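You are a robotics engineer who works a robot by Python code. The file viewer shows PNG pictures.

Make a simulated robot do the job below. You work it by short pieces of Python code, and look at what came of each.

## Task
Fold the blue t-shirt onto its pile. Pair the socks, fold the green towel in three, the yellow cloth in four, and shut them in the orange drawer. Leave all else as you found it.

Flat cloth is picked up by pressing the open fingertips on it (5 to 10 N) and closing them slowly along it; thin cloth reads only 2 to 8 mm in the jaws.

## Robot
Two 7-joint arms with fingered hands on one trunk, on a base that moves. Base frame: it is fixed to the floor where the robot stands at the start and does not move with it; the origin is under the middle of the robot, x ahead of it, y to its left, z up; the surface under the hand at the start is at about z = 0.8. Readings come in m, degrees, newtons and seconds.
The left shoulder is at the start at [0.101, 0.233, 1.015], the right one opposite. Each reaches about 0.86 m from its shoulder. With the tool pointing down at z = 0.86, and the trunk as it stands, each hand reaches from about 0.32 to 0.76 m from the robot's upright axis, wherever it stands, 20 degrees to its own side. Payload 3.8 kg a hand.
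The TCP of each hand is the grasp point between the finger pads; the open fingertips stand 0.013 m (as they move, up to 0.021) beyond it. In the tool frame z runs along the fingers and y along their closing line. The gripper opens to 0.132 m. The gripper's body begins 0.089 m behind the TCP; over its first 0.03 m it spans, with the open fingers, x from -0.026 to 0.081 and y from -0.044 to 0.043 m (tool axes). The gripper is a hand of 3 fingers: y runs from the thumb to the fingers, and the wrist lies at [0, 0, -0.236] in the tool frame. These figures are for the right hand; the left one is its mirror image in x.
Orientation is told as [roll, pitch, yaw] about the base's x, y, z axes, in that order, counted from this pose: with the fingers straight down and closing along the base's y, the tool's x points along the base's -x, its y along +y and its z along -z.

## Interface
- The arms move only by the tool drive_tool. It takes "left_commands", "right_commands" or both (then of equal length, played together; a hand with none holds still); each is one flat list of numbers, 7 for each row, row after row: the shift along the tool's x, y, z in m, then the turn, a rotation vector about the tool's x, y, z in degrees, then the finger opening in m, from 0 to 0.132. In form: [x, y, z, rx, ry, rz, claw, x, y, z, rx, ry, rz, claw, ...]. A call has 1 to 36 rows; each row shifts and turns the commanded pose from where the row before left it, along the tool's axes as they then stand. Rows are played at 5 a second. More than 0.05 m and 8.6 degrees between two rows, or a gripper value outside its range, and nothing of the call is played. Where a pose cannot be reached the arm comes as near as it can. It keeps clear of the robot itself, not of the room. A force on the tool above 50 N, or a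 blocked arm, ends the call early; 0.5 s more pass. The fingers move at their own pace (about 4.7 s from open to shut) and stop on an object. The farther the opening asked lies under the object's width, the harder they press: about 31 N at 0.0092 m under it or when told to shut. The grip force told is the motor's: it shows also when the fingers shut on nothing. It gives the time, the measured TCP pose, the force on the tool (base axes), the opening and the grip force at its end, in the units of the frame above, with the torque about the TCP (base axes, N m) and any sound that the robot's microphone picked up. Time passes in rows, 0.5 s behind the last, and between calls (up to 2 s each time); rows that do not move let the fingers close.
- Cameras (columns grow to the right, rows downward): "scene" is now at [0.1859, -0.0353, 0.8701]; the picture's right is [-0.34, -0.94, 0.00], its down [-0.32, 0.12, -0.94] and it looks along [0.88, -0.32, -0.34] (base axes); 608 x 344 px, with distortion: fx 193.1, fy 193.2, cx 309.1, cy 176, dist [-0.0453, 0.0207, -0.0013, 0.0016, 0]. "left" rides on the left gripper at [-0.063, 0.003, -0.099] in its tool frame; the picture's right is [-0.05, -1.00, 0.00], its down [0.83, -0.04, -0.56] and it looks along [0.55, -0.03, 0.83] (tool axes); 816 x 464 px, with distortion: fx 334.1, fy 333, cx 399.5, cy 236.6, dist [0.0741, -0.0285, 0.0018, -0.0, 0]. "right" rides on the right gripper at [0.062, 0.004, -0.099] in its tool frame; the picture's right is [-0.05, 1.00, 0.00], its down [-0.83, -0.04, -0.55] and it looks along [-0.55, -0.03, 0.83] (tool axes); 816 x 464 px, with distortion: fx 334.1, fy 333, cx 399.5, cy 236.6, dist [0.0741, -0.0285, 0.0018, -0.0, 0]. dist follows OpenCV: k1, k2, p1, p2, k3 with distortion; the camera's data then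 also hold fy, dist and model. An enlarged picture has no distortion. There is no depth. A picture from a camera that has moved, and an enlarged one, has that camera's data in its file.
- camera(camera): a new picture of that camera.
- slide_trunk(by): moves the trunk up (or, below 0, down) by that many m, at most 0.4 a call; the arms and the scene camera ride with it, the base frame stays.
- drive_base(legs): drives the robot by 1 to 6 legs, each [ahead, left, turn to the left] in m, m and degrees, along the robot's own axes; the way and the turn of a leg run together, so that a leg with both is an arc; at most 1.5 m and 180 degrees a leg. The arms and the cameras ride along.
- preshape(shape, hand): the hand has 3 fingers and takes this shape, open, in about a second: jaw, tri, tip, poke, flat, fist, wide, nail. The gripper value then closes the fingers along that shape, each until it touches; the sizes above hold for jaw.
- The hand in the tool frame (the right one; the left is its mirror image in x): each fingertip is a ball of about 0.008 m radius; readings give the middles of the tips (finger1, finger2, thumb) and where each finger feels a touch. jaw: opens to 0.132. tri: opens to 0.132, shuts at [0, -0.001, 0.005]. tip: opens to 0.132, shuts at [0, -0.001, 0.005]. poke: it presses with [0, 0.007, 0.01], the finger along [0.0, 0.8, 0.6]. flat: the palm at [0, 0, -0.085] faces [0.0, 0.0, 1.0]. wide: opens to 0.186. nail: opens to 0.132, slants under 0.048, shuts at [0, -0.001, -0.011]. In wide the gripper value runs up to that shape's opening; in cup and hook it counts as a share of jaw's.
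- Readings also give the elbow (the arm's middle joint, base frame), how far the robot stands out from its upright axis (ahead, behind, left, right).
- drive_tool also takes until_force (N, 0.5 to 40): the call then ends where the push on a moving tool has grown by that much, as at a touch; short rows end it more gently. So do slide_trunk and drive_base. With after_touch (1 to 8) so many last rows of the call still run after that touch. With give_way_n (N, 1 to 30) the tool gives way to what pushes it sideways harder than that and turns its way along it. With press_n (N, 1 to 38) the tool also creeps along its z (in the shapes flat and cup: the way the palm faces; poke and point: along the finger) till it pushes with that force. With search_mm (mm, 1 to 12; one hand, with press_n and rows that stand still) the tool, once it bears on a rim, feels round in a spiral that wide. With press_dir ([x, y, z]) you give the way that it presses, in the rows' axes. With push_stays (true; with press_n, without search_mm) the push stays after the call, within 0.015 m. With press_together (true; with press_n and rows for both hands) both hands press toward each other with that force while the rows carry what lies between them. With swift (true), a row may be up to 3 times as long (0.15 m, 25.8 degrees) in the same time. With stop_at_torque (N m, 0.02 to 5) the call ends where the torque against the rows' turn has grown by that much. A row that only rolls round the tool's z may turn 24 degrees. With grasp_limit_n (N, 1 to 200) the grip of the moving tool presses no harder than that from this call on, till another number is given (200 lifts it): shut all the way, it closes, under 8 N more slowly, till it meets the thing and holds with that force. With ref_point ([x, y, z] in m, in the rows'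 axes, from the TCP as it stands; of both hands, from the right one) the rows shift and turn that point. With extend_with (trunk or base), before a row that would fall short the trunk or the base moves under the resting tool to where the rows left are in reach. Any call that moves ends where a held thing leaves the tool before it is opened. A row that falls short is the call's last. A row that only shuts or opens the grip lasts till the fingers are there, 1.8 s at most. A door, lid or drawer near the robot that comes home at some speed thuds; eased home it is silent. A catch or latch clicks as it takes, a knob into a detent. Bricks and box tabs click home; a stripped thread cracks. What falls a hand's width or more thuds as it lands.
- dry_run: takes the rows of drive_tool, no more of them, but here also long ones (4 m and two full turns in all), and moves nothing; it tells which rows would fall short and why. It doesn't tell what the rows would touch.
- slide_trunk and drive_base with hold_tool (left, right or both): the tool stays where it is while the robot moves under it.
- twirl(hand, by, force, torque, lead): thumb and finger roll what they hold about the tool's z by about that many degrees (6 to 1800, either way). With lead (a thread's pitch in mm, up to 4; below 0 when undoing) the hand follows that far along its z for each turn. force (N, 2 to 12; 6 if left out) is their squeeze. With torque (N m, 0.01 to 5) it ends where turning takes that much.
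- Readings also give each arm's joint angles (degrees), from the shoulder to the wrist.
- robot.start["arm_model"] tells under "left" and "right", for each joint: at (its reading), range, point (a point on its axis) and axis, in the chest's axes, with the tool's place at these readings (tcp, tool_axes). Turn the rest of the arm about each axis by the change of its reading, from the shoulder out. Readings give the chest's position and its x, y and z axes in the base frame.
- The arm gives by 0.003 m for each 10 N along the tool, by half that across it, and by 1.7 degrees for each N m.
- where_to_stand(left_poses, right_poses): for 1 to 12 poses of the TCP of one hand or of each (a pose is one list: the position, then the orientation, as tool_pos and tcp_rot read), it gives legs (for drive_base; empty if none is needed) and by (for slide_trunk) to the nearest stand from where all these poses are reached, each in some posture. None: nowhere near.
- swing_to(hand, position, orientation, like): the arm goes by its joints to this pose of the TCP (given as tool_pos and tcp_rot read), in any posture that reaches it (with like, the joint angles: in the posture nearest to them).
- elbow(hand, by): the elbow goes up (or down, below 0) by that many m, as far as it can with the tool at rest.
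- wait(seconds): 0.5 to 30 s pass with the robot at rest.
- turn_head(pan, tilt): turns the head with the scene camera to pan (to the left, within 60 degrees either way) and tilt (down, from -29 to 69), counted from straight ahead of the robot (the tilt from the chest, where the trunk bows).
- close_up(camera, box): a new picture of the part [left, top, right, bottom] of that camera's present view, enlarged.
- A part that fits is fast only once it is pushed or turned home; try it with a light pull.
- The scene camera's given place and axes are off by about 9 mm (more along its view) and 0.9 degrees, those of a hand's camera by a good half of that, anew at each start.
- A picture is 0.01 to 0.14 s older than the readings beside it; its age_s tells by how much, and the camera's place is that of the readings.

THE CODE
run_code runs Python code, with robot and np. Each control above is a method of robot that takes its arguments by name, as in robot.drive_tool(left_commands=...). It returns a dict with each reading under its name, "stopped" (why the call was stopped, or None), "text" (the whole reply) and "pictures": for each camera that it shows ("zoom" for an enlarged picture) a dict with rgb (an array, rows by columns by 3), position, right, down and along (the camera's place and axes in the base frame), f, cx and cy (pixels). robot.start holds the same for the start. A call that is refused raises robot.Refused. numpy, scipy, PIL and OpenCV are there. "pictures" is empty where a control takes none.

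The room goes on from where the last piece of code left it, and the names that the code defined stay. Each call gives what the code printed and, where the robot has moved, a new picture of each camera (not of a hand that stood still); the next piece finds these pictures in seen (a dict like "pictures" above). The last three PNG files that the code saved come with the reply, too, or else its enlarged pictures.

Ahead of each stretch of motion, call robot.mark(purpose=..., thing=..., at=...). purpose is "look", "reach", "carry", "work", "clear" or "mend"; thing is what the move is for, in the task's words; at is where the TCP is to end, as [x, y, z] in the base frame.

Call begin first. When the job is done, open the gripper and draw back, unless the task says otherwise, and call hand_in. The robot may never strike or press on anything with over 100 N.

Request:
begin()

```text
The code runs in /workdir/runs/start0.
time: 0.0
left_tool_pos: [0.4897, 0.1835, 0.9958]
left_tcp_rot: [0.2, 0.0, 0.1]
left_force: [0.0, 0.0, 0.0]
left_moment: [0.0, 0.0, 0.0]
left_gripper_width: 0.132
left_grip_force: 0.0
left_shape: jaw
left_fingertips: [[-0.0119, 0.0739, 0.0059], [0.012, 0.0736, 0.0046], [0.0009, -0.0749, 0.0041]]
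left_joint angles: [124.8, 67.5, -53.3, 99.1, -72.0, 115.5, -23.6]
left_elbow: [0.3572, 0.4139, 1.097]
right_tool_pos: [0.3468, -0.1307, 0.9429]
right_tcp_rot: [0.1, -0.1, -0.2]
right_force: [0.0, 0.0, 0.0]
right_moment: [0.0, 0.0, 0.0]
right_gripper_width: 0.132
right_grip_force: 0.1
right_shape: jaw
right_fingertips: [[0.0124, 0.0744, 0.0045], [-0.012, 0.0737, 0.005], [-0.0003, -0.0746, 0.0041]]
right_joint angles: [112.7, 59.3, -36.1, 130.3, 116.8, -115.1, 13.5]
right_elbow: [0.3819, -0.3939, 1.04]
trunk travel left (down, up): [-0.308, 0.174]
robot x, y, heading: [0.0025, 0.0, -0.2]
stands out: [0.58, 0.29, 0.49, 0.46]
chest position: [0.0538, 0.0001, 1.0088]
chest axes: [[0.8476, 0.0, -0.5306], [0.0, 1.0, 0.0], [0.5306, 0.0, 0.8476]]
head pan, tilt: [-19.6, 20.1]
at 0 s; pictures: scene, right, left
```

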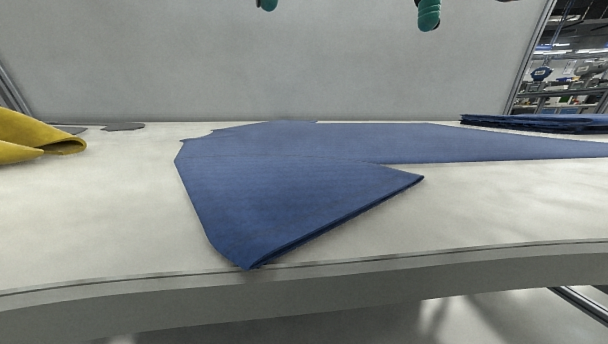

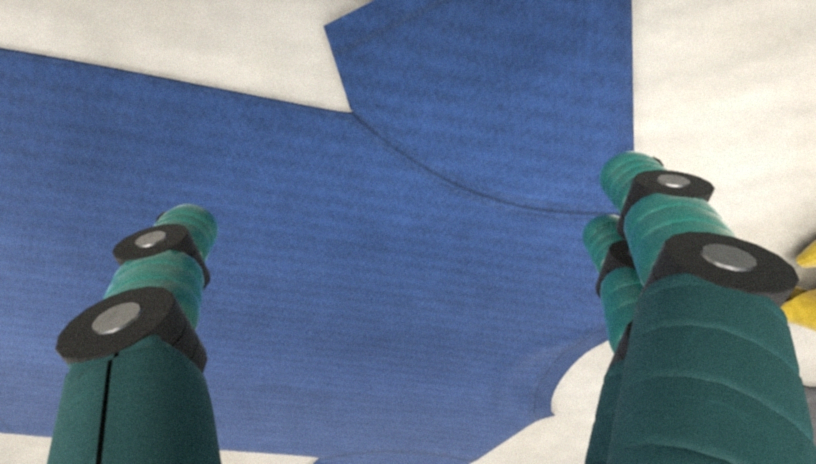

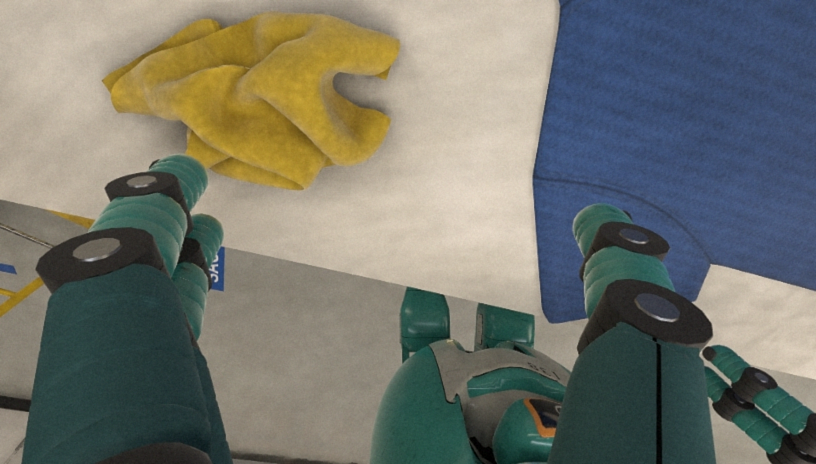

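```python
for k,v in robot.start.items():
    if k=='pictures':
        for c,p in v.items():
            print(c,{kk:(vv if kk!='rgb' else vv.shape) for kk,vv in p.items()})
    else: print(k,v)
import os; print(os.listdir('.'))
print([m for m in dir(robot) if not m.startswith('_')])
```

```text
stopped None
text time: 0.0
left_tool_pos: [0.4897, 0.1835, 0.9958]
left_tcp_rot: [0.2, 0.0, 0.1]
left_force: [0.0, 0.0, 0.0]
left_moment: [0.0, 0.0, 0.0]
left_gripper_width: 0.132
left_grip_force: 0.0
left_shape: jaw
left_fingertips: [[-0.0119, 0.0739, 0.0059], [0.012, 0.0736, 0.0046], [0.0009, -0.0749, 0.0041]]
left_joint angles: [124.8, 67.5, -53.3, 99.1, -72.0, 115.5, -23.6]
left_elbow: [0.3572, 0.4139, 1.097]
right_tool_pos: [0.3468, -0.1307, 0.9429]
right_tcp_rot: [0.1, -0.1, -0.2]
right_force: [0.0, 0.0, 0.0]
right_moment: [0.0, 0.0, 0.0]
right_gripper_width: 0.132
right_grip_force: 0.1
right_shape: jaw
right_fingertips: [[0.0124, 0.0744, 0.0045], [-0.012, 0.0737, 0.005], [-0.0003, -0.0746, 0.0041]]
right_joint angles: [112.7, 59.3, -36.1, 130.3, 116.8, -115.1, 13.5]
right_elbow: [0.3819, -0.3939, 1.04]
trunk travel left (down, up): [-0.308, 0.174]
robot x, y, heading: [0.0025, 0.0, -0.2]
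stands out: [0.58, 0.29, 0.49, 0.46]
chest position: [0.0538, 0.0001, 1.0088]
chest axes: [[0.8476, 0.0, -0.5306], [0.0, 1.0, 0.0], [0.5306, 0.0, 0.8476]]
head pan, tilt: [-19.6, 20.1]
time 0.0
left_tool_pos [0.4897, 0.1835, 0.9958]
left_tcp_rot [0.2, 0.0, 0.1]
left_force [0.0, 0.0, 0.0]
left_moment [0.0, 0.0, 0.0]
left_gripper_width 0.132
left_grip_force 0.0
left_shape jaw
left_fingertips [[-0.0119, 0.0739, 0.0059], [0.012, 0.0736, 0.0046], [0.0009, -0.0749, 0.0041]]
left_joint angles [124.8, 67.5, -53.3, 99.1, -72.0, 115.5, -23.6]
left_elbow [0.3572, 0.4139, 1.097]
right_tool_pos [0.3468, -0.1307, 0.9429]
right_tcp_rot [0.1, -0.1, -0.2]
right_force [0.0, 0.0, 0.0]
right_moment [0.0, 0.0, 0.0]
right_gripper_width 0.132
right_grip_force 0.1
right_shape jaw
right_fingertips [[0.0124, 0.0744, 0.0045], [-0.012, 0.0737, 0.005], [-0.0003, -0.0746, 0.0041]]
right_joint angles [112.7, 59.3, -36.1, 130.3, 116.8, -115.1, 13.5]
right_elbow [0.3819, -0.3939, 1.04]
trunk travel left (down, up) [-0.308, 0.174]
robot x, y, heading [0.0025, 0.0, -0.2]
stands out [0.58, 0.29, 0.49, 0.46]
chest position [0.0538, 0.0001, 1.0088]
chest axes [[0.8476, 0.0, -0.5306], [0.0, 1.0, 0.0], [0.5306, 0.0, 0.8476]]
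head pan, tilt [-19.6, 20.1]
scene {'position': array([ 0.1859, -0.0353,  0.8701]), 'right': array([-0.3362, -0.9418,  0.    ]), 'down': array([-0.3232,  0.1154, -0.9393]), 'along': array([ 0.8846, -0.3158, -0.3432]), 'f': 193.1, 'cx': 309.1, 'cy': 176.0, 'fy': 193.2, 'dist': array([-0.0453,  0.0207, -0.0013,  0.0016,  0.    ]), 'model': 'radial', 'age_s': 0.047, 'rgb': (344, 608, 3)}
right {'position': array([ 0.2837, -0.1259,  1.0405]), 'right': array([0.0545, 0.9985, 0.0022]), 'down': array([ 0.83  , -0.0465,  0.5558]), 'along': array([ 0.5551, -0.0284, -0.8313]), 'f': 334.1, 'cx': 399.5, 'cy': 236.6, 'fy': 333.0, 'dist': array([ 0.0741, -0.0285,  0.0018, -0.    ,  0.    ]), 'model': 'radial', 'age_s': 0.032, 'rgb': (464, 816, 3)}
left {'position': array([0.5519, 0.186 , 1.0955]), 'right': array([ 0.0557, -0.9985, -0.0043]), 'down': array([-0.8301, -0.0486,  0.5554]), 'along': array([-0.5548, -0.0274, -0.8315]), 'f': 334.1, 'cx': 399.5, 'cy': 236.6, 'fy': 333.0, 'dist': array([ 0.0741, -0.0285,  0.0018, -0.    ,  0.    ]), 'model': 'radial', 'age_s': 0.024, 'rgb': (464, 816, 3)}
arm_model {'left': {'at': [124.77, 67.52, -53.3, 99.09, -72.03, 115.53, -23.62], 'range': [[-66.0, 170.0], [-23.0, 147.0], [-147.0, 147.0], [2.0, 144.0], [-164.0, 164.0], [-115.0, 115.0], [-172.0, 172.0]], 'point': [[0.02, 0.1739, 0.0], [0.0368, 0.2334, 0.0306], [0.0875, 0.2942, 0.0862], [0.2107, 0.414, 0.2354], [0.2345, 0.35, 0.3081], [0.251, 0.1825, 0.4204], [0.2801, 0.1827, 0.3738]], 'axis': [[0.0, -0.9553, -0.2955], [-0.5703, -0.2427, 0.7847], [-0.5244, -0.6278, -0.5753], [0.8351, -0.2474, -0.4913], [-0.0812, 0.828, -0.5549], [0.7752, 0.4024, 0.487], [-0.5304, -0.0043, 0.8478]], 'slides': [False, False, False, False, False, False, False], 'tcp': [0.3763, 0.1835, 0.2201], 'tool_axes': [[-0.8478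, -0.0018, -0.5304], [-0.0038, 1.0, 0.0027], [0.5304, 0.0043, -0.8478]]}, 'right': {'at': [112.68, 59.28, -36.09, 130.32, 116.79, -115.1, 13.52], 'range': [[-66.0, 170.0], [-23.0, 147.0], [-147.0, 147.0], [2.0, 144.0], [-164.0, 164.0], [-115.0, 115.0], [-172.0, 172.0]], 'point': [[0.02, -0.1739, 0.0], [0.0388, -0.2346, 0.027], [0.105, -0.2883, 0.0726], [0.2611, -0.3936, 0.2006], [0.2392, -0.3092, 0.249], [0.1577, -0.131, 0.2997], [0.1869, -0.1309, 0.2531]], 'axis': [[0.0, -0.9553, 0.2955], [0.3857, -0.2727, -0.8814], [0.6847, -0.5558, 0.4715], [-0.727, -0.474, 0.4969], [-0.4028, 0.8804, 0.2505], [0.8241, 0.2298, 0.5178], [0.5316, 0.0023, -0.847]], 'slides': [False, False, False, False, False, False, False], 'tcp': [0.2833, -0.1305, 0.0995], 'tool_axes': [[-0.847, 0.0042, -0.5316], [0.0023, 1.0, 0.0042], [0.5316, 0.0023, -0.847]]}}
['now.json', '.link', '.new', '.mark', '.shown', 'printed.txt', 'pics']
['Refused', 'start']
at 0 s; pictures: none, as the robot has not moved
```

```python
import numpy as np, cv2
from PIL import Image
from scipy.spatial.transform import Rotation as Rot
np.set_printoptions(precision=4,suppress=True,linewidth=160)
def save(p,name,scale=1):
    im=Image.fromarray(p['rgb'] if isinstance(p,dict) else p)
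    if scale!=1: im=im.resize((int(im.width*scale),int(im.height*scale)),Image.LANCZOS)
    im.save(name+'.png')
robot.mark(purpose="look",thing="table",at=[0.49,0.18,1.15])
r=robot.slide_trunk(by=0.17)
print(r['text'])
S={}
r=robot.turn_head(pan=0,tilt=25); print(r['text']); print(r['pictures'].keys())
```

```text
time: 2.6
left_tool_pos: [0.4916, 0.1836, 1.1626]
left_tcp_rot: [0.1, 0.3, 0.0]
left_force: [-0.5, 0.0, 0.3]
left_moment: [-0.01, -0.07, 0.0]
left_gripper_width: 0.132
left_grip_force: 0.1
left_shape: jaw
left_fingertips: [[-0.0119, 0.0739, 0.0059], [0.012, 0.0736, 0.0046], [0.0009, -0.0749, 0.0041]]
left_joint angles: [101.0, 54.3, -56.0, 81.7, -79.9, 113.3, -36.8]
left_elbow: [0.3048, 0.383, 1.2779]
right_tool_pos: [0.3487, -0.1301, 1.1108]
right_tcp_rot: [0.0, 0.2, -0.3]
right_force: [0.0, -0.3, -0.4]
right_moment: [0.04, 0.02, 0.0]
right_gripper_width: 0.132
right_grip_force: 0.0
right_shape: jaw
right_fingertips: [[0.0124, 0.0744, 0.0045], [-0.012, 0.0737, 0.005], [-0.0003, -0.0746, 0.0041]]
right_joint angles: [90.0, 54.6, -44.6, 118.0, 107.2, -111.5, -3.0]
right_elbow: [0.304, -0.402, 1.2299]
trunk travel left (down, up): [-0.478, 0.004]
robot x, y, heading: [0.0026, 0.0, -0.2]
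stands out: [0.58, 0.28, 0.46, 0.47]
chest position: [-0.0136, 0.0003, 1.1812]
chest axes: [[0.9904, 0.0, -0.1384], [0.0, 1.0, -0.0001], [0.1384, 0.0001, 0.9904]]
head pan, tilt: [-19.6, 20.1]
time: 3.8
left_tool_pos: [0.4901, 0.1833, 1.165]
left_tcp_rot: [0.1, 0.0, 0.0]
left_force: [-0.1, -0.2, 0.0]
left_moment: [0.04, -0.01, -0.01]
left_gripper_width: 0.132
left_grip_force: 0.0
left_shape: jaw
left_fingertips: [[-0.0119, 0.0739, 0.0059], [0.012, 0.0736, 0.0046], [0.0009, -0.0749, 0.0041]]
left_joint angles: [101.2, 54.4, -55.9, 81.8, -79.9, 113.3, -36.7]
left_elbow: [0.3051, 0.3831, 1.2791]
right_tool_pos: [0.347, -0.1305, 1.1124]
right_tcp_rot: [0.0, -0.1, -0.3]
right_force: [0.1, 0.3, -0.1]
right_moment: [-0.05, 0.01, 0.0]
right_gripper_width: 0.132
right_grip_force: 0.0
right_shape: jaw
right_fingertips: [[0.0124, 0.0744, 0.0045], [-0.012, 0.0737, 0.005], [-0.0003, -0.0746, 0.0041]]
right_joint angles: [90.1, 54.7, -44.5, 118.2, 107.3, -111.5, -2.9]
right_elbow: [0.3039, -0.402, 1.2309]
trunk travel left (down, up): [-0.478, 0.004]
robot x, y, heading: [0.0025, 0.0, -0.2]
stands out: [0.58, 0.28, 0.46, 0.47]
chest position: [-0.0148, -0.0001, 1.1812]
chest axes: [[0.9906, 0.0, -0.1369], [0.0, 1.0, 0.0], [0.1369, 0.0, 0.9906]]
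head pan, tilt: [-0.1, 24.9]
dict_keys([])
at 4 s; pictures: scene, right, left
```

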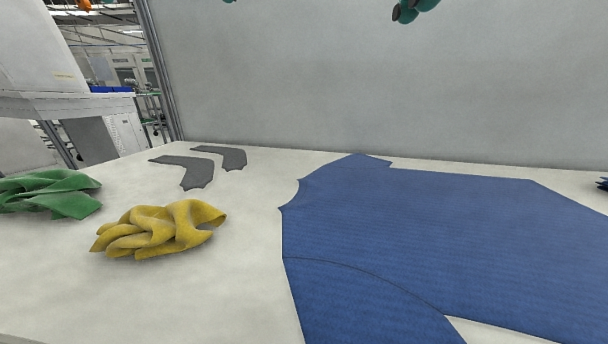

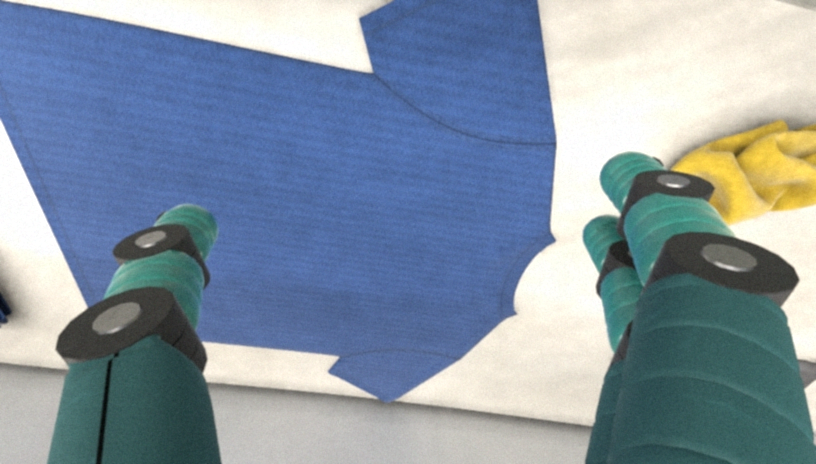

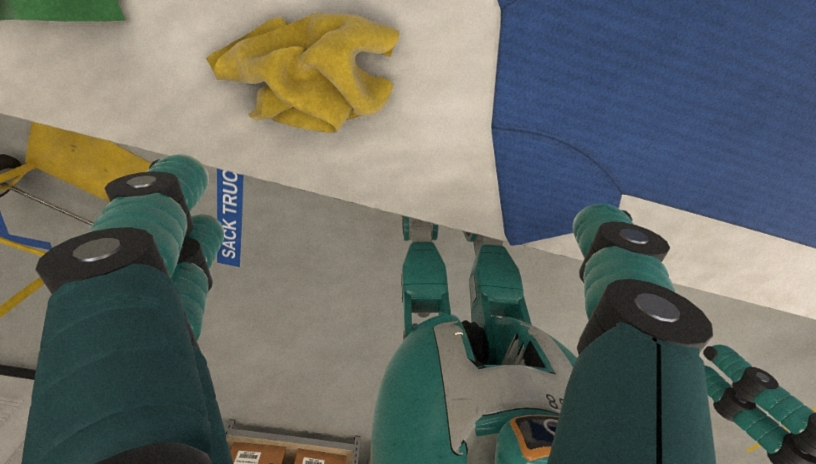

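```python
S['c']=seen['scene']; S['r0']=seen['right']; S['l0']=seen['left']
print({k:v for k,v in S['c'].items() if k!='rgb'})
robot.turn_head(pan=48,tilt=28); S['L']=robot.camera(camera='scene')['pictures']['scene']
robot.turn_head(pan=-48,tilt=28); S['R']=robot.camera(camera='scene')['pictures']['scene']
save(S['L'],'L',2); save(S['R'],'R',2)
```

```text
{'position': array([ 0.2119, -0.0002,  1.0669]), 'right': array([-0.0016, -1.    ,  0.    ]), 'down': array([-0.4212,  0.0007, -0.907 ]), 'along': array([ 0.907 , -0.0014, -0.4212]), 'f': 193.1, 'cx': 309.1, 'cy': 176.0, 'fy': 193.2, 'dist': array([-0.0453,  0.0207, -0.0013,  0.0016,  0.    ]), 'model': 'radial', 'age_s': 0.041}
at 7 s; pictures: scene, L.png, R.png
```

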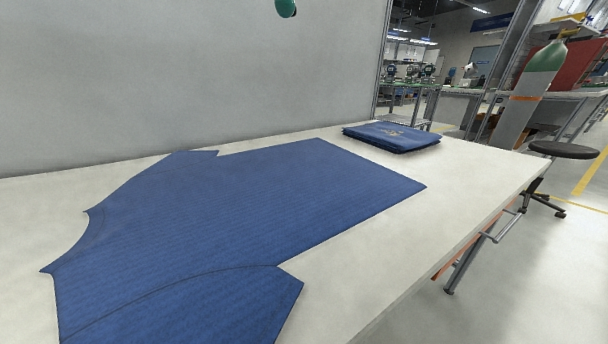

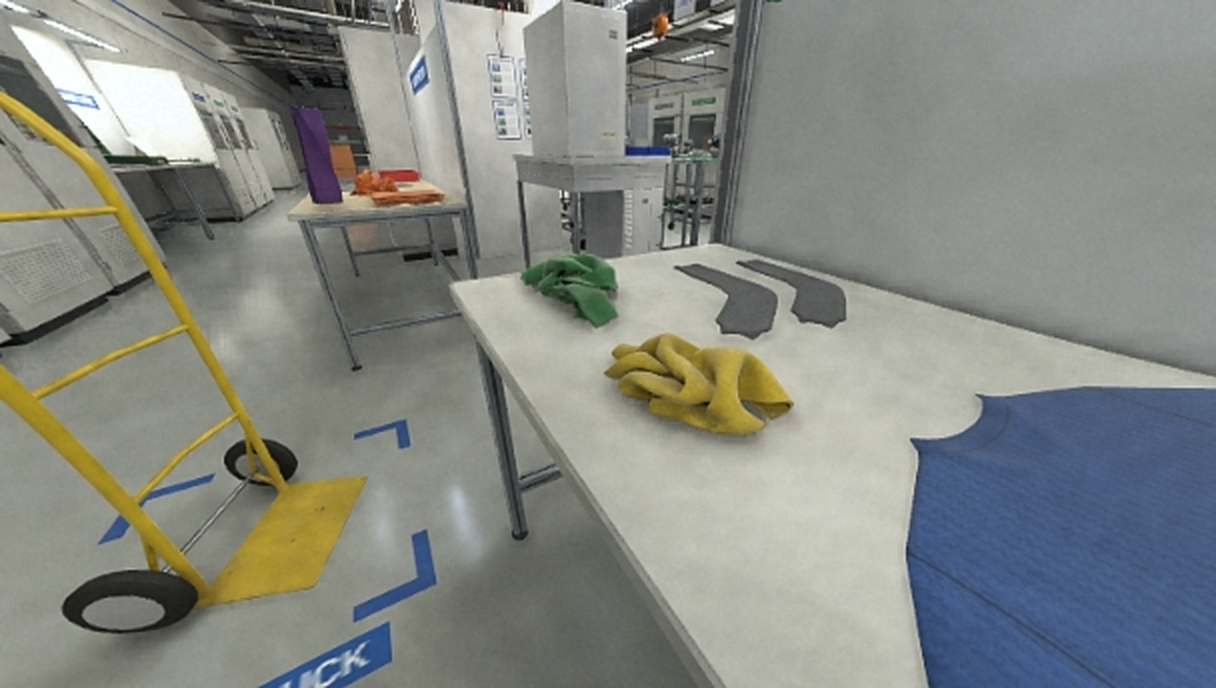

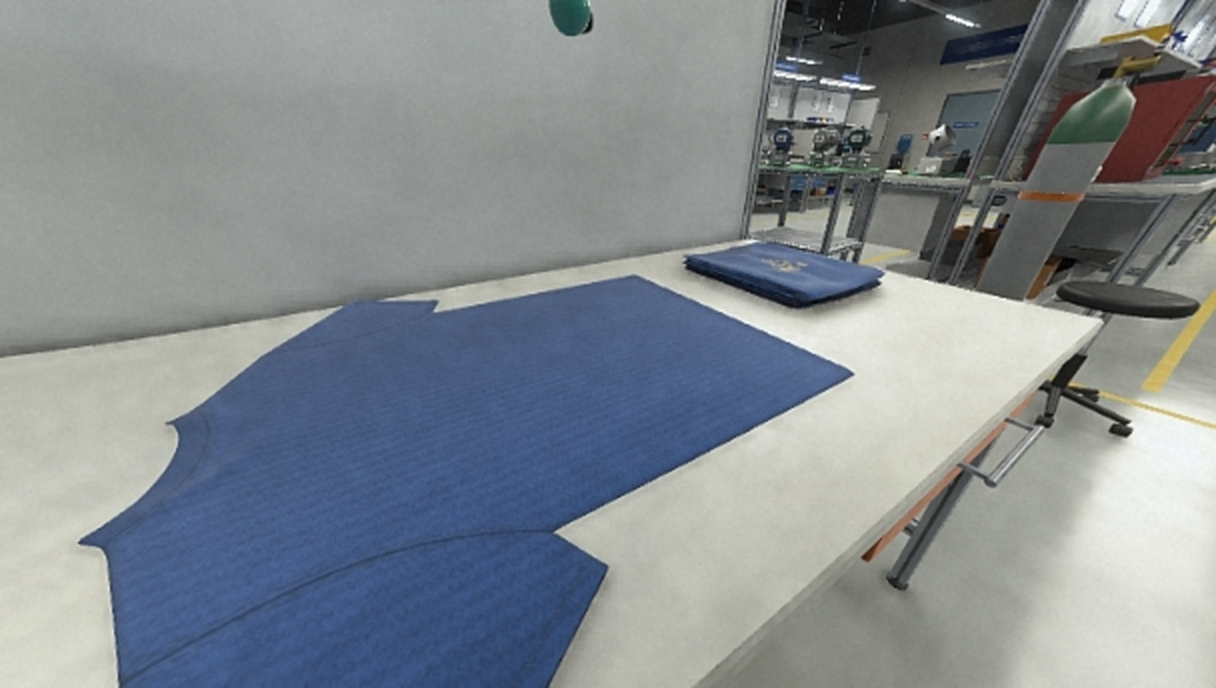

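```python
def KD(p):
    K=np.array([[p['f'],0,p['cx']],[0,p.get('fy',p['f']),p['cy']],[0,0,1.]])
    d=np.array(p['dist'],float) if p.get('dist') is not None else np.zeros(5)
    return K,d
def Rc(p): return np.stack([p['right'],p['down'],p['along']],1)
def ray(p,u,v):
    K,d=KD(p)
    xy=cv2.undistortPointsIter(np.array([[[u,v]]],float),K,d,None,None,(3,60,1e-9))[0,0]
    w=Rc(p)@np.array([xy[0],xy[1],1.]); return w/np.linalg.norm(w)
def bp(p,u,v,z=0.8):
    w=ray(p,u,v); o=np.array(p['position']); return o+w*(z-o[2])/w[2]
def proj(p,P):
    P=np.atleast_2d(P); K,d=KD(p)
    c=(P-np.array(p['position']))@Rc(p)
    zc=np.where(c[:,2]>1e-3,c[:,2],np.nan)
    x=c[:,0]/zc;y=c[:,1]/zc;r2=x*x+y*y
    r2=np.where(r2<(4.2 if p['f']<200 else 2.6),r2,np.nan)
    k=1+d[0]*r2+d[1]*r2**2+d[4]*r2**3
    xd=x*k+2*d[2]*x*y+d[3]*(r2+2*x*x); yd=y*k+d[2]*(r2+2*y*y)+2*d[3]*x*y
    return np.stack([K[0,0]*xd+K[0,2],K[1,1]*yd+K[1,2]],1)
def tri(*obs):
    A=np.zeros((3,3));b=np.zeros(3)
    for p,u,v in obs:
        w=ray(p,u,v);M=np.eye(3)-np.outer(w,w);A+=M;b+=M@np.array(p['position'])
    X=np.linalg.solve(A,b)
    return X,[float(np.linalg.norm(np.cross(X-np.array(p['position']),ray(p,u,v)))) for p,u,v in obs]
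def ortho(ps,xr,yr,z=0.8,res=0.002,grid=0.1,name=None,F=None):
    # picture up = +x, picture left = +y ; F optional: (origin2, angle deg) frame
    xs=np.arange(xr[1],xr[0],-res); ys=np.arange(yr[1],yr[0],-res)
    X,Y=np.meshgrid(xs,ys,indexing='ij'); P=np.stack([X.ravel(),Y.ravel(),np.full(X.size,z)],1)
    if F is not None: P=F(P)
    out=np.zeros(X.shape+(3,),np.uint8); done=np.zeros(X.shape,bool)
    for p in (ps if isinstance(ps,list) else [ps]):
        uv=np.nan_to_num(proj(p,P),nan=-10).astype(np.float32)
        mu=uv[:,0].reshape(X.shape);mv=uv[:,1].reshape(X.shape)
        h,w=p['rgb'].shape[:2]
        ok=(mu>=0)&(mu<w-1)&(mv>=0)&(mv<h-1)&~done
        im=cv2.remap(np.ascontiguousarray(p['rgb']),mu,mv,cv2.INTER_CUBIC)
        out[ok]=im[ok];done|=ok
    raw=out.copy()
    if grid:
        ov=out.copy()
        for g in np.arange(np.ceil(xr[0]/grid)*grid,xr[1],grid):
            i=int(round((xr[1]-g)/res)); cv2.line(ov,(0,i),(ov.shape[1],i),(255,0,0),1)
        for g in np.arange(np.ceil(yr[0]/grid)*grid,yr[1],grid):
            j=int(round((yr[1]-g)/res)); cv2.line(ov,(j,0),(j,ov.shape[0]),(255,0,0),1)
        out=cv2.addWeighted(ov,0.35,out,0.65,0)
        for g in np.arange(np.ceil(xr[0]/grid)*grid,xr[1],grid):
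            i=int(round((xr[1]-g)/res)); cv2.putText(out,'%.2f'%g,(2,i-2),0,0.4,(255,0,0),1)
        for g in np.arange(np.ceil(yr[0]/grid)*grid,yr[1],grid):
            j=int(round((yr[1]-g)/res)); cv2.putText(out,'%.2f'%g,(j+2,12),0,0.4,(255,0,0),1)
    if name: Image.fromarray(out).save(name+'.png')
    return raw
ortho([S['c'],S['L'],S['R']],(0,1.3),(-1.3,1.3),name='top')
z=robot.close_up(camera='scene',box=[330,100,460,174]); S['zp']=z['pictures']['zoom']; save(S['zp'],'zp')
z=robot.close_up(camera='scene',box=[400,170,608,310]); S['zd']=z['pictures']['zoom']; save(S['zd'],'zd')
print({k:v for k,v in S['zp'].items() if k!='rgb'},S['zp']['rgb'].shape)
```

```text
{'position': array([ 0.1797, -0.0734,  1.0613]), 'right': array([-0.7168, -0.6973,  0.    ]), 'down': array([-0.3279,  0.337 , -0.8826]), 'along': array([ 0.6154, -0.6326, -0.4702]), 'f': 884.6, 'cx': -95.9, 'cy': 353.9, 'age_s': 0.039} (346, 608, 3)
at 7 s; pictures: top.png, zp.png, zd.png
```

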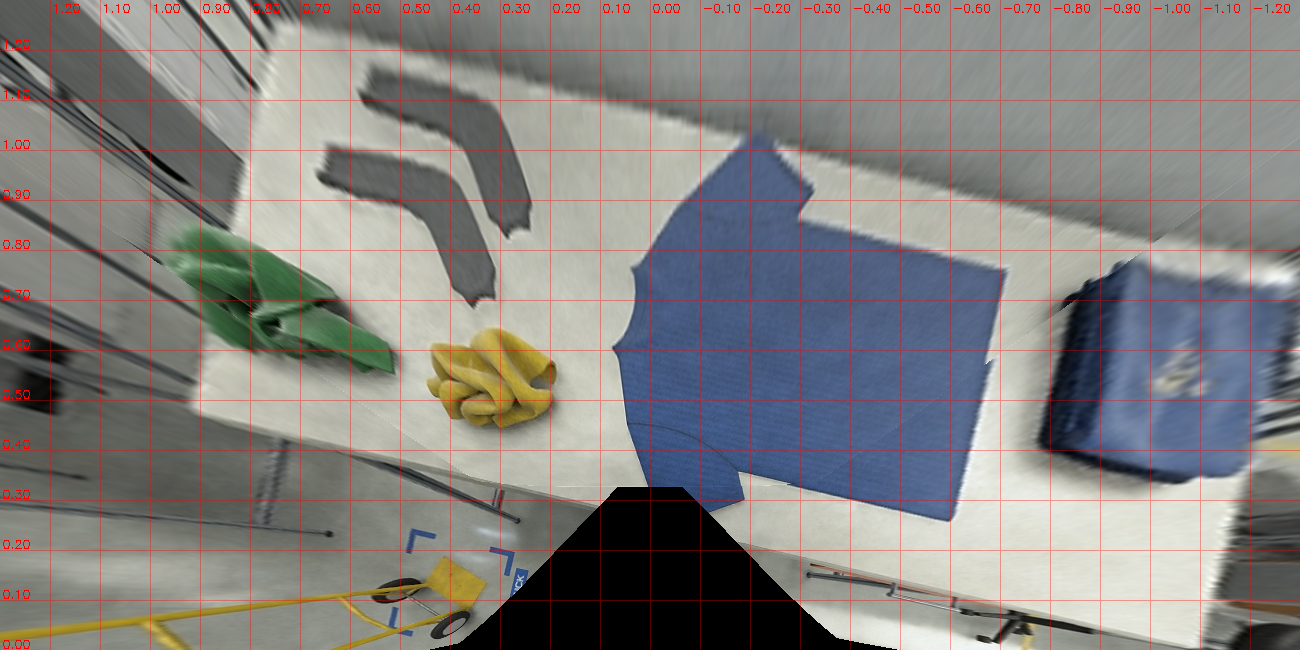

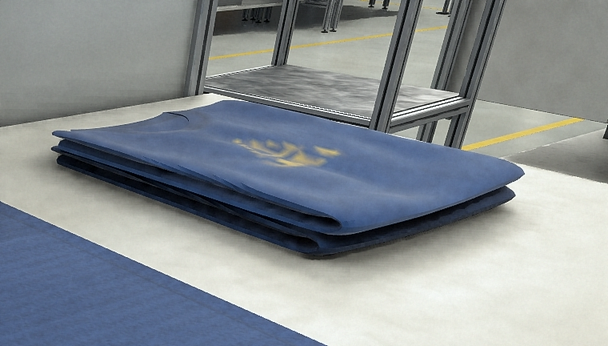

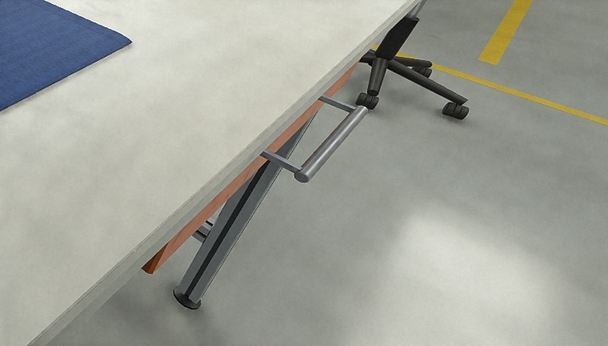

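```python
ortho([S['r0']],(0.1,1.2),(-0.9,0.5),res=0.0015,name='tr')
ortho([S['l0']],(0.1,0.7),(-0.5,0.9),res=0.0015,name='tl')
st=robot.start['pictures']
print('armpit near', tri((S['r0'],374,72),(S['l0'],622,195),(st['right'],352,112),(st['left'],711,264)))
print('seam top near', tri((S['r0'],555,143),(S['l0'],493,128),(st['left'],534,178)))
print('sleeve low corner', tri((S['r0'],360,19),(st['right'],325,27),(S['R'],304,283.5),(st['scene'],424,177)))
print('armpit scene', bp(S['R'],277.5,266), bp(S['c'],444,315))
z=robot.close_up(camera='scene',box=[335,110,445,165]); S['zp2']=z['pictures']['zoom']; save(S['zp2'],'zp2',2)
```

```text
armpit near (array([ 0.3385, -0.1587,  0.8008]), [0.0022811112278716466, 0.001194090347871391, 0.002257947759201649, 0.0012887743628555292])
seam top near (array([0.4289, 0.055 , 0.8035]), [0.0008330723974601254, 0.0009993929070493959, 0.001060023575152979])
sleeve low corner (array([ 0.2896, -0.1691,  0.8201]), [0.00522162292466026, 0.002422686584257754, 0.008857866190674524, 0.0028995780244561327])
armpit scene [ 0.3506 -0.1789  0.8   ] [ 0.3573 -0.1751  0.8   ]
at 7 s; pictures: tr.png, tl.png, zp2.png
```

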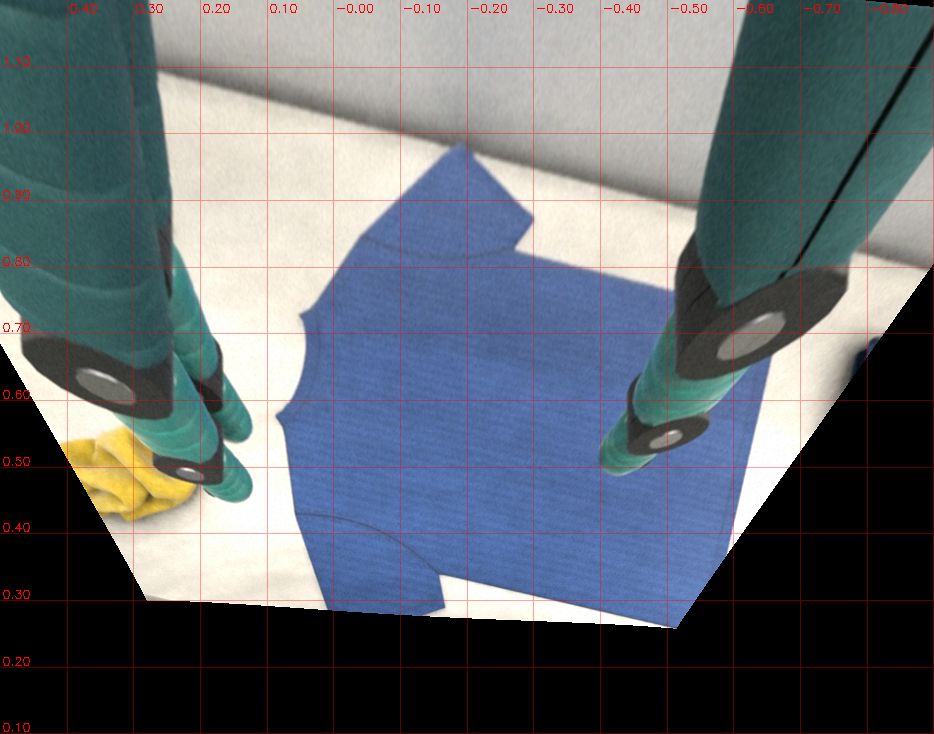

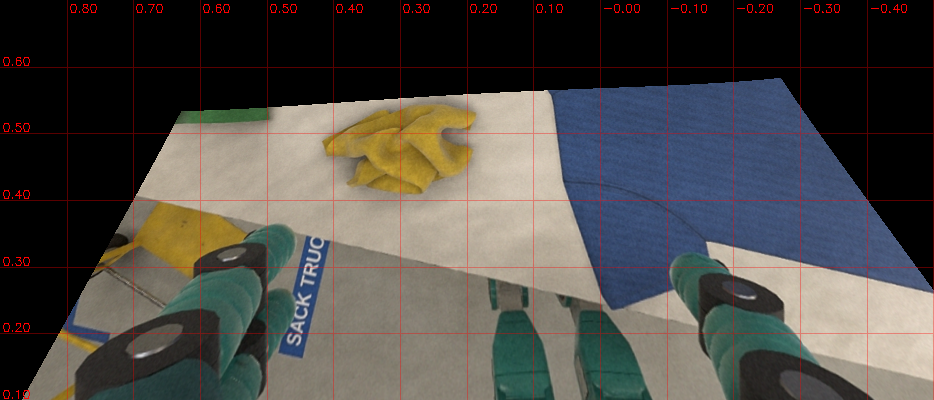

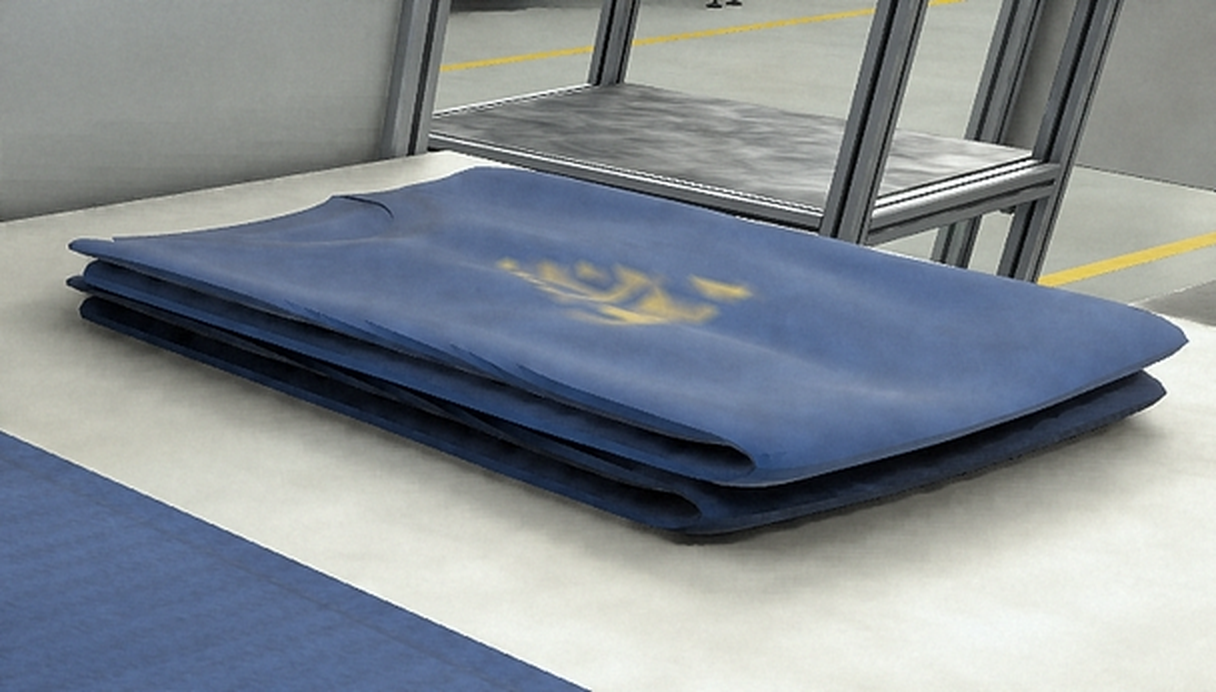

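```python
from scipy.optimize import least_squares
S['ss']=st['scene'];S['sr']=st['right'];S['sl']=st['left']
camof={'c':'scene','L':'scene','R':'scene','ss':'scene','r0':'right','sr':'right','l0':'left','sl':'left'}
obs={'A':{'r0':(374,72),'l0':(622,195),'sr':(352,112),'sl':(711,264),'R':(277.5,266),'c':(444,315)},
'B':{'r0':(555,143),'l0':(493,128),'sl':(534,178),'c':(283,258),'L':(454,277)},
'C':{'r0':(556,239),'c':(279,208),'L':(455,219.5),'R':(40,271)},
'D':{'r0':(518,314),'c':(297,179),'L':(488,197.5),'R':(83,211),'sr':(555,415)},
'E':{'r0':(389,402),'c':(357,153),'R':(177,150)},
'F':{'r0':(329,371),'c':(393,162),'R':(218.5,150.5)},
'G':{'r0':(339,355),'c':(388,167),'R':(216.5,156),'sr':(318,457)},
'H':{'c':(533,180),'R':(318.5,137.5)},
'I':{'R':(427,187)},
'J':{'r0':(360,19),'sr':(325,27),'R':(304,283.5),'ss':(424,177)},
'K':{'l0':(509,245),'sl':(549,323),'ss':(247,269)}}
CAL={'scene':np.zeros(6),'right':np.zeros(6),'left':np.zeros(6)}
def corr(p,c):
    q=dict(p); R=Rc(p); R2=R@Rot.from_rotvec(c[3:]).as_matrix()
    q['position']=np.array(p['position'])+R@c[:3]; q['right'],q['down'],q['along']=R2[:,0],R2[:,1],R2[:,2]; return q
names=list(obs)
def resid(x,verb=False):
    cal={'scene':x[0:6],'right':x[6:12],'left':x[12:18]}; r=[]
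    for i,n in enumerate(names):
        P=np.array([x[19+2*i],x[20+2*i],x[18]])
        for k,uv in obs[n].items():
            e=proj(corr(S[k],cal[camof[k]]),P)[0]-uv
            if verb: print(n,k,e.round(1),end='; ')
            r+=list(np.nan_to_num(e,nan=50)/(1.0 if camof[k]=='scene' else 1.5))
    r+=list(x[0:3]/0.007)+list(x[3:6]/0.012)
    for o in (6,12): r+=list(x[o:o+3]/0.004)+list(x[o+3:o+6]/0.007)
    r.append((x[18]-0.803)/0.004)
    return np.array(r)
x0=np.zeros(19+2*len(names)); x0[18]=0.803
for i,n in enumerate(names):
    k,uv=list(obs[n].items())[0]; x0[19+2*i:21+2*i]=bp(S[k],*uv)[:2]
so=least_squares(resid,x0,loss='soft_l1',x_scale=0.01); x=so.x; resid(x,True)
print(); print(x[:19])
CAL={'scene':x[0:6],'right':x[6:12],'left':x[12:18]}
PT={n:x[19+2*i:21+2*i] for i,n in enumerate(names)}; print(PT)
C=lambda p,cam: corr(p,CAL[cam])
ortho([C(S[k],'scene') for k in 'cLR'],(-0.1,1.3),(-1.3,1.3),name='top')
```

```text
A r0 [-1.   0.3]; A l0 [-0.6 -0.9]; A sr [ 0.6 -0.1]; A sl [-0.1  1.1]; A R [-0.4 -0.3]; A c [0.4 0. ]; B r0 [ 0.3 -0.5]; B l0 [-0.5 -0.5]; B sl [0.8 0.5]; B c [-0.  -0.3]; B L [ 0.  -0.1]; C r0 [-0.4  0.3]; C c [-1.2 -0.1]; C L [0.2 0.4]; C R [0. 0.]; D r0 [-1.3 -0.7]; D c [-0.4  0.3]; D L [ 0.1 -0.5]; D R [0.  0.1]; D sr [0.3 0.5]; E r0 [-0.7 -0.1]; E c [-0.8 -0.3]; E R [0.2 0.4]; F r0 [-0.3  0.1]; F c [-1.   0.4]; F R [ 0.5 -0. ]; G r0 [0.2 0.6]; G c [1.3 0.1]; G R [ 0.2 -0. ]; G sr [ 0.9 -0.2]; H c [-0.1  0.2]; H R [ 0.2 -0.4]; I R [-0.  0.]; J r0 [-1.  -0.1]; J sr [0.7 0.1]; J R [ 0.3 -0.1]; J ss [-0.1  0.2]; K l0 [ 1.2 -0.3]; K sl [-0.1 -0.2]; K ss [-0.   0.1]; 
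[-0.0093  0.0106 -0.0051 -0.0035  0.004  -0.007   0.0027  0.0018  0.0024 -0.0024 -0.0153 -0.0056  0.0039  0.0009 -0.0012  0.0032  0.0026  0.0007  0.8041]
{'A': array([ 0.3413, -0.1614]), 'B': array([0.4306, 0.0496]), 'C': array([0.5733, 0.0783]), 'D': array([0.7239, 0.0434]), 'E': array([ 0.9827, -0.194 ]), 'F': array([ 0.8716, -0.3035]), 'G': array([ 0.8253, -0.2756]), 'H': array([ 0.7244, -0.6834]), 'I': array([ 0.2515, -0.5636]), 'J': array([ 0.2934, -0.1704]), 'K': array([ 0.2405, -0.0206])}
at 7 s; pictures: top.png
```

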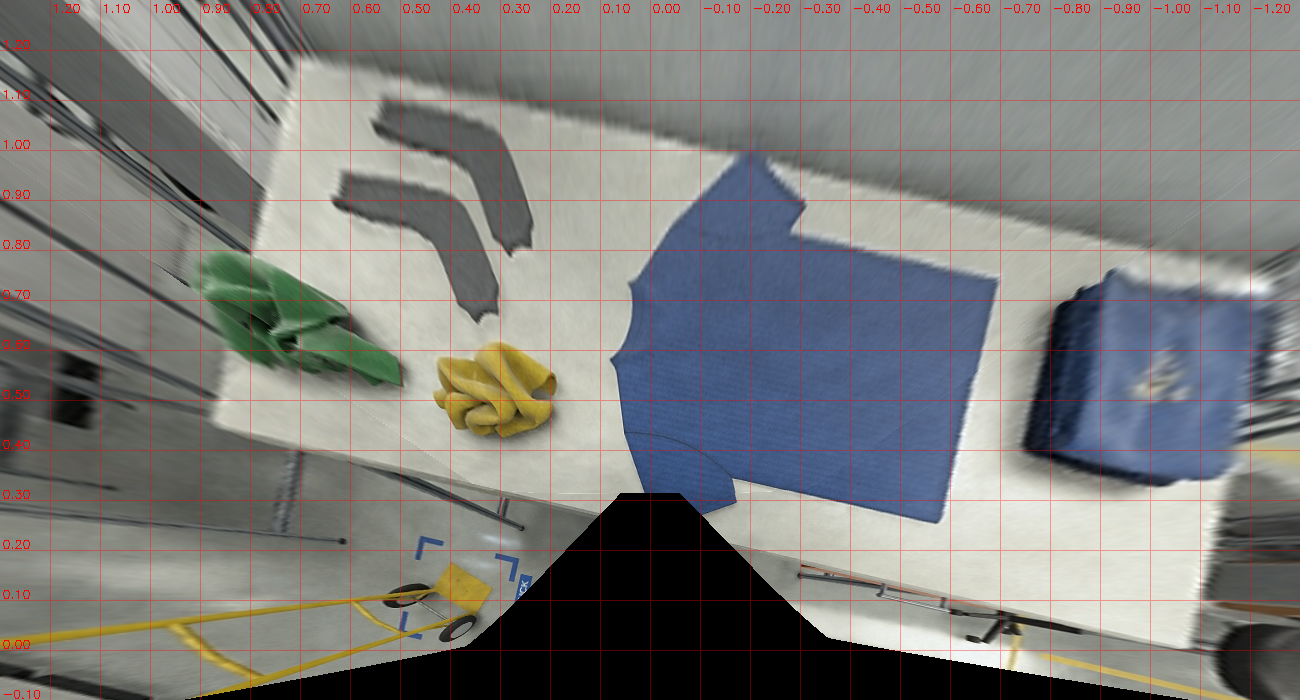

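```python
TH=-13.1
def Rz(a): return Rot.from_euler('z',a,degrees=True).as_matrix()
RT=Rz(TH)
def W(p): return (RT@np.array(p,float).T).T      # table frame -> base frame
def T(p): return (RT.T@np.array(p,float).T).T
R0=np.diag([-1.,1,-1])
def rpy2R(r): return Rot.from_euler('xyz',r,degrees=True).as_matrix()@R0
def R2rpy(R): return Rot.from_matrix(R@R0).as_euler('xyz',degrees=True)
for n in PT: print(n,T([*PT[n],0])[:2],end='; ')
print()
zp=C(S['zp2'],'scene')
for nm,(u,v) in {'top far-left':(68,243),'top near-left':(752,478),'top near-right':(1187,343),'top far-right':(480,168)}.items():
    print(nm,[T(bp(zp,u/2,v/2,z)).round(3) for z in (0.83,0.84,0.85)])
for nm,(u,v) in {'bot far-left':(82,318),'bot near-left':(690,543),'bot near-right':(1165,398)}.items():
    print(nm,[T(bp(zp,u/2,v/2,z)).round(3) for z in (0.803,0.81)])
for x_ in (0.7,0.75,0.8,0.85,0.9):
  for pitch in (0,-20,-40):
    try:
        r=robot.where_to_stand(left_poses=[[x_,0.25,0.815,0,pitch,0]],right_poses=[[x_,-0.25,0.815,0,pitch,0]]); print(x_,pitch,r['text'].replace('\n',' | '))
    except Exception as e: print(x_,pitch,e)
```

```text
A [ 0.3691 -0.0799]; B [0.4081 0.1459]; C [0.5407 0.2062]; D [0.6952 0.2063]; E [1.0011 0.0338]; F [ 0.9177 -0.098 ]; G [ 0.8663 -0.0814]; H [ 0.8605 -0.5014]; I [ 0.3727 -0.4919]; J [ 0.3244 -0.0995]; K [0.2389 0.0344]; 
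top far-left [array([ 0.859, -0.628,  0.83 ]), array([ 0.829, -0.6  ,  0.84 ]), array([ 0.799, -0.573,  0.85 ])]
top near-left [array([ 0.53 , -0.618,  0.83 ]), array([ 0.515, -0.591,  0.84 ]), array([ 0.5  , -0.565,  0.85 ])]
top near-right [array([ 0.532, -0.888,  0.83 ]), array([ 0.517, -0.849,  0.84 ]), array([ 0.501, -0.81 ,  0.85 ])]
top far-right [array([ 0.866, -0.9  ,  0.83 ]), array([ 0.836, -0.861,  0.84 ]), array([ 0.806, -0.821,  0.85 ])]
bot far-left [array([ 0.84 , -0.622,  0.803]), array([ 0.822, -0.605,  0.81 ])]
bot near-left [array([ 0.545, -0.619,  0.803]), array([ 0.535, -0.602,  0.81 ])]
bot near-right [array([ 0.541, -0.908,  0.803]), array([ 0.531, -0.883,  0.81 ])]
0.7 0 legs: [[0.15, 0.0, 0.0]] | by: -0.1
0.7 -20 legs: [[0.075, 0.0, 0.0]] | by: -0.1
0.7 -40 legs: [] | by: -0.1
0.75 0 legs: [[0.15, 0.0, 0.0]] | by: -0.1
0.75 -20 legs: [[0.075, 0.0, 0.0]] | by: -0.2
0.75 -40 legs: [] | by: -0.2
0.8 0 legs: [[0.15, 0.0, 0.0]] | by: -0.1
0.8 -20 legs: [[0.15, 0.0, 0.0]] | by: -0.1
0.8 -40 legs: [[0.075, 0.0, 0.0]] | by: -0.1
0.85 0 legs: None | by: None
0.85 -20 legs: [[0.15, 0.0, 0.0]] | by: -0.1
0.85 -40 legs: [[0.15, 0.0, 0.0]] | by: -0.1
0.9 0 legs: None | by: None
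0.9 -20 legs: [[0.15, 0.0, 0.0]] | by: -0.1
0.9 -40 legs: [[0.15, 0.0, 0.0]] | by: -0.1
at 7 s; pictures: scene
```

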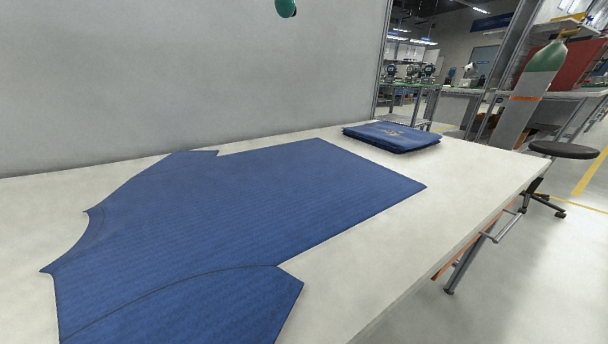

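```python
AM=robot.start['arm_model']
def fk(h,q,pts=False):
    m=AM[h]; R=np.eye(3); t=np.zeros(3); P=[]
    for i in range(7):
        a=np.array(m['axis'][i]);a=a/np.linalg.norm(a); p=np.array(m['point'][i])
        P.append(R@p+t)
        Ri=Rot.from_rotvec(a*np.radians(q[i]-m['at'][i])).as_matrix()
        t=R@(p-Ri@p)+t; R=R@Ri
    A=np.array(m['tool_axes']).T; 
    U,_,V=np.linalg.svd(A);A=U@V
    return (R@np.array(m['tcp'])+t,R@A,P) if pts else (R@np.array(m['tcp'])+t,R@A)
def chest_of(r): return np.array(r['chest position']),np.array(r['chest axes']).T
r=robot.wait(seconds=0.5) if False else None
def ik(h,p,R,cp,cR,q0=None,n=6,seed=0):
    m=AM[h]; lo,hi=np.array(m['range']).T; pc=cR.T@(np.array(p)-cp); Rc_=cR.T@R
    def f(q):
        a,b=fk(h,q); return np.r_[(a-pc)*100,Rot.from_matrix(b@Rc_.T).as_rotvec()*20]
    best=None; rg=np.random.default_rng(seed)
    for k in range(n):
        qq=np.array(q0 if q0 is not None else m['at'],float)
        if k: qq=qq+rg.normal(0,35,7)
        s=least_squares(f,np.clip(qq,lo+.1,hi-.1),bounds=(lo,hi),max_nfev=60)
        if best is None or s.cost<best.cost: best=s
        if s.cost<1e-3: break
    return best.x,np.sqrt(2*best.cost)
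for h in ('left','right'):
    cp,cR=chest_of(robot.start); a,b=fk(h,AM[h]['at']); print(cR@a+cp,R2rpy(cR@b))
    print(np.array(fk(h,[0,0,0,0,0,0,0],True)[2]))
def chestm(hh):
    f=hh/0.17; a=np.radians(32.05+(7.87-32.05)*f)
    return np.array([0.0513+(-0.0173-0.0513)*f,0,1.0088+0.1724*f]),Rot.from_euler('y',a).as_matrix()
for hh in (0.17,0.08,0):
  cp,cR=chestm(hh)
  for pitch in (20,0,-20,-40):
    ok=[x_ for x_ in np.arange(0.15,1.0,0.025) if ik('left',[x_,0.25,0.815],rpy2R([0,pitch,0]),cp,cR,n=2)[1]<0.1]
    print(hh,pitch,(round(min(ok),3),round(max(ok),3)) if ok else None)
```

```text
[0.4895 0.1836 0.9957] [0.2465 0.0156 0.1028]
[[ 0.02    0.1739  0.    ]
 [ 0.02    0.2429 -0.0001]
 [ 0.02    0.243  -0.0968]
 [ 0.0496  0.243  -0.3224]
 [ 0.0201  0.243  -0.4177]
 [ 0.0201  0.2429 -0.62  ]
 [ 0.0201  0.243  -0.675 ]]
[ 0.3467 -0.1304  0.9428] [ 0.1331 -0.0665 -0.2401]
[[ 0.02   -0.1739  0.    ]
 [ 0.02   -0.2429  0.    ]
 [ 0.02   -0.2429 -0.0966]
 [ 0.0496 -0.2429 -0.3224]
 [ 0.02   -0.2429 -0.4176]
 [ 0.02   -0.2429 -0.62  ]
 [ 0.02   -0.2429 -0.675 ]]
0.17 20 (np.float64(0.175), np.float64(0.45))
0.17 0 (np.float64(0.225), np.float64(0.5))
0.17 -20 (np.float64(0.3), np.float64(0.6))
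0.17 -40 (np.float64(0.425), np.float64(0.725))
0.08 20 (np.float64(0.225), np.float64(0.575))
0.08 0 (np.float64(0.425), np.float64(0.55))
0.08 -20 (np.float64(0.375), np.float64(0.7))
0.08 -40 (np.float64(0.5), np.float64(0.825))
0 20 (np.float64(0.275), np.float64(0.6))
0 0 (np.float64(0.375), np.float64(0.7))
0 -20 (np.float64(0.425), np.float64(0.725))
0 -40 (np.float64(0.5), np.float64(0.825))
at 7 s; pictures: none, as the robot has not moved
```

```python
import time
# fast FK
def _prep(h):
    m=AM[h]; ax=np.array(m['axis']); ax/=np.linalg.norm(ax,axis=1)[:,None]
    A=np.array(m['tool_axes']).T; U,_,V=np.linalg.svd(A)
    Ks=[np.array([[0,-a[2],a[1]],[a[2],0,-a[0]],[-a[1],a[0],0]]) for a in ax]
    return ax,np.array(m['point']),np.array(m['at']),np.array(m['tcp']),U@V,Ks,[K@K for K in Ks],np.array(m['range'])
KP={h:_prep(h) for h in ('left','right')}
def fkj(h,q):
    ax,pt,at,tcp,A,Ks,K2,_=KP[h]; R=np.eye(3);t=np.zeros(3);P=[];Z=[]
    d=np.radians(np.array(q)-at)
    for i in range(7):
        P.append(R@pt[i]+t);Z.append(R@ax[i])
        Ri=np.eye(3)+np.sin(d[i])*Ks[i]+(1-np.cos(d[i]))*K2[i]
        t=R@(pt[i]-Ri@pt[i])+t;R=R@Ri
    p=R@tcp+t;P=np.array(P);Z=np.array(Z)
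    return p,R@A,np.vstack([np.cross(Z,p-P).T,Z.T]),P
def ik2(h,p,R,cp,cR,q0,it=80):
    lo,hi=KP[h][7].T; pc=cR.T@(np.array(p)-cp); Rt=cR.T@R; q=np.clip(np.array(q0,float),lo,hi)
    w=np.array([1,1,1,.3,.3,.3])
    for k in range(it):
        a,b,J,P=fkj(h,q); e=np.r_[pc-a,Rot.from_matrix(Rt@b.T).as_rotvec()]*w
        if np.linalg.norm(e)<3e-4: break
        Jw=J*w[:,None]; free=np.ones(7,bool)
        for _ in range(3):
            Jf=Jw*free; dq=np.degrees(Jf.T@np.linalg.solve(Jf@Jf.T+4e-4*np.eye(6),e))
            bad=((q<=lo+1e-6)&(dq<0))|((q>=hi-1e-6)&(dq>0))
            if not bad.any(): break
            free&=~bad
        dq*=min(1,12/max(1e-9,abs(dq).max())); q=np.clip(q+dq,lo,hi)
    return q,np.linalg.norm(e),cR@P[3]+cp
Q0={'left':[101.2,54.4,-55.9,81.8,-79.9,113.3,-36.7],'right':[90.1,54.7,-44.5,118.2,107.3,-111.5,-2.9]}
for hh in (0.12,0.08,0.04,0):
  cp,cR=chestm(hh)
  for h,y in (('left',.25),('right',-.25)):
   for pitch in (0,-20):
    ok=[x_ for x_ in np.arange(0.15,1.0,0.01) if ik2(h,[x_,y,0.82],Rot.from_euler('y',pitch,degrees=True).as_matrix()@rpy2R([0,0,90]),cp,cR,Q0[h])[1]<1e-3]
    print(hh,h,pitch,(round(min(ok),3),round(max(ok),3),len(ok)) if ok else None)
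```

```text
0.12 left 0 (np.float64(0.27), np.float64(0.66), 40)
0.12 left -20 (np.float64(0.35), np.float64(0.74), 40)
0.12 right 0 (np.float64(0.27), np.float64(0.66), 40)
0.12 right -20 (np.float64(0.35), np.float64(0.74), 40)
0.08 left 0 (np.float64(0.3), np.float64(0.68), 39)
0.08 left -20 (np.float64(0.38), np.float64(0.76), 39)
0.08 right 0 (np.float64(0.3), np.float64(0.68), 39)
0.08 right -20 (np.float64(0.38), np.float64(0.76), 39)
0.04 left 0 (np.float64(0.32), np.float64(0.7), 39)
0.04 left -20 (np.float64(0.4), np.float64(0.78), 39)
0.04 right 0 (np.float64(0.32), np.float64(0.7), 39)
0.04 right -20 (np.float64(0.4), np.float64(0.78), 39)
0 left 0 (np.float64(0.34), np.float64(0.72), 39)
0 left -20 (np.float64(0.42), np.float64(0.8), 39)
0 right 0 (np.float64(0.34), np.float64(0.71), 38)
0 right -20 (np.float64(0.42), np.float64(0.8), 39)
at 7 s; pictures: none, as the robot has not moved
```

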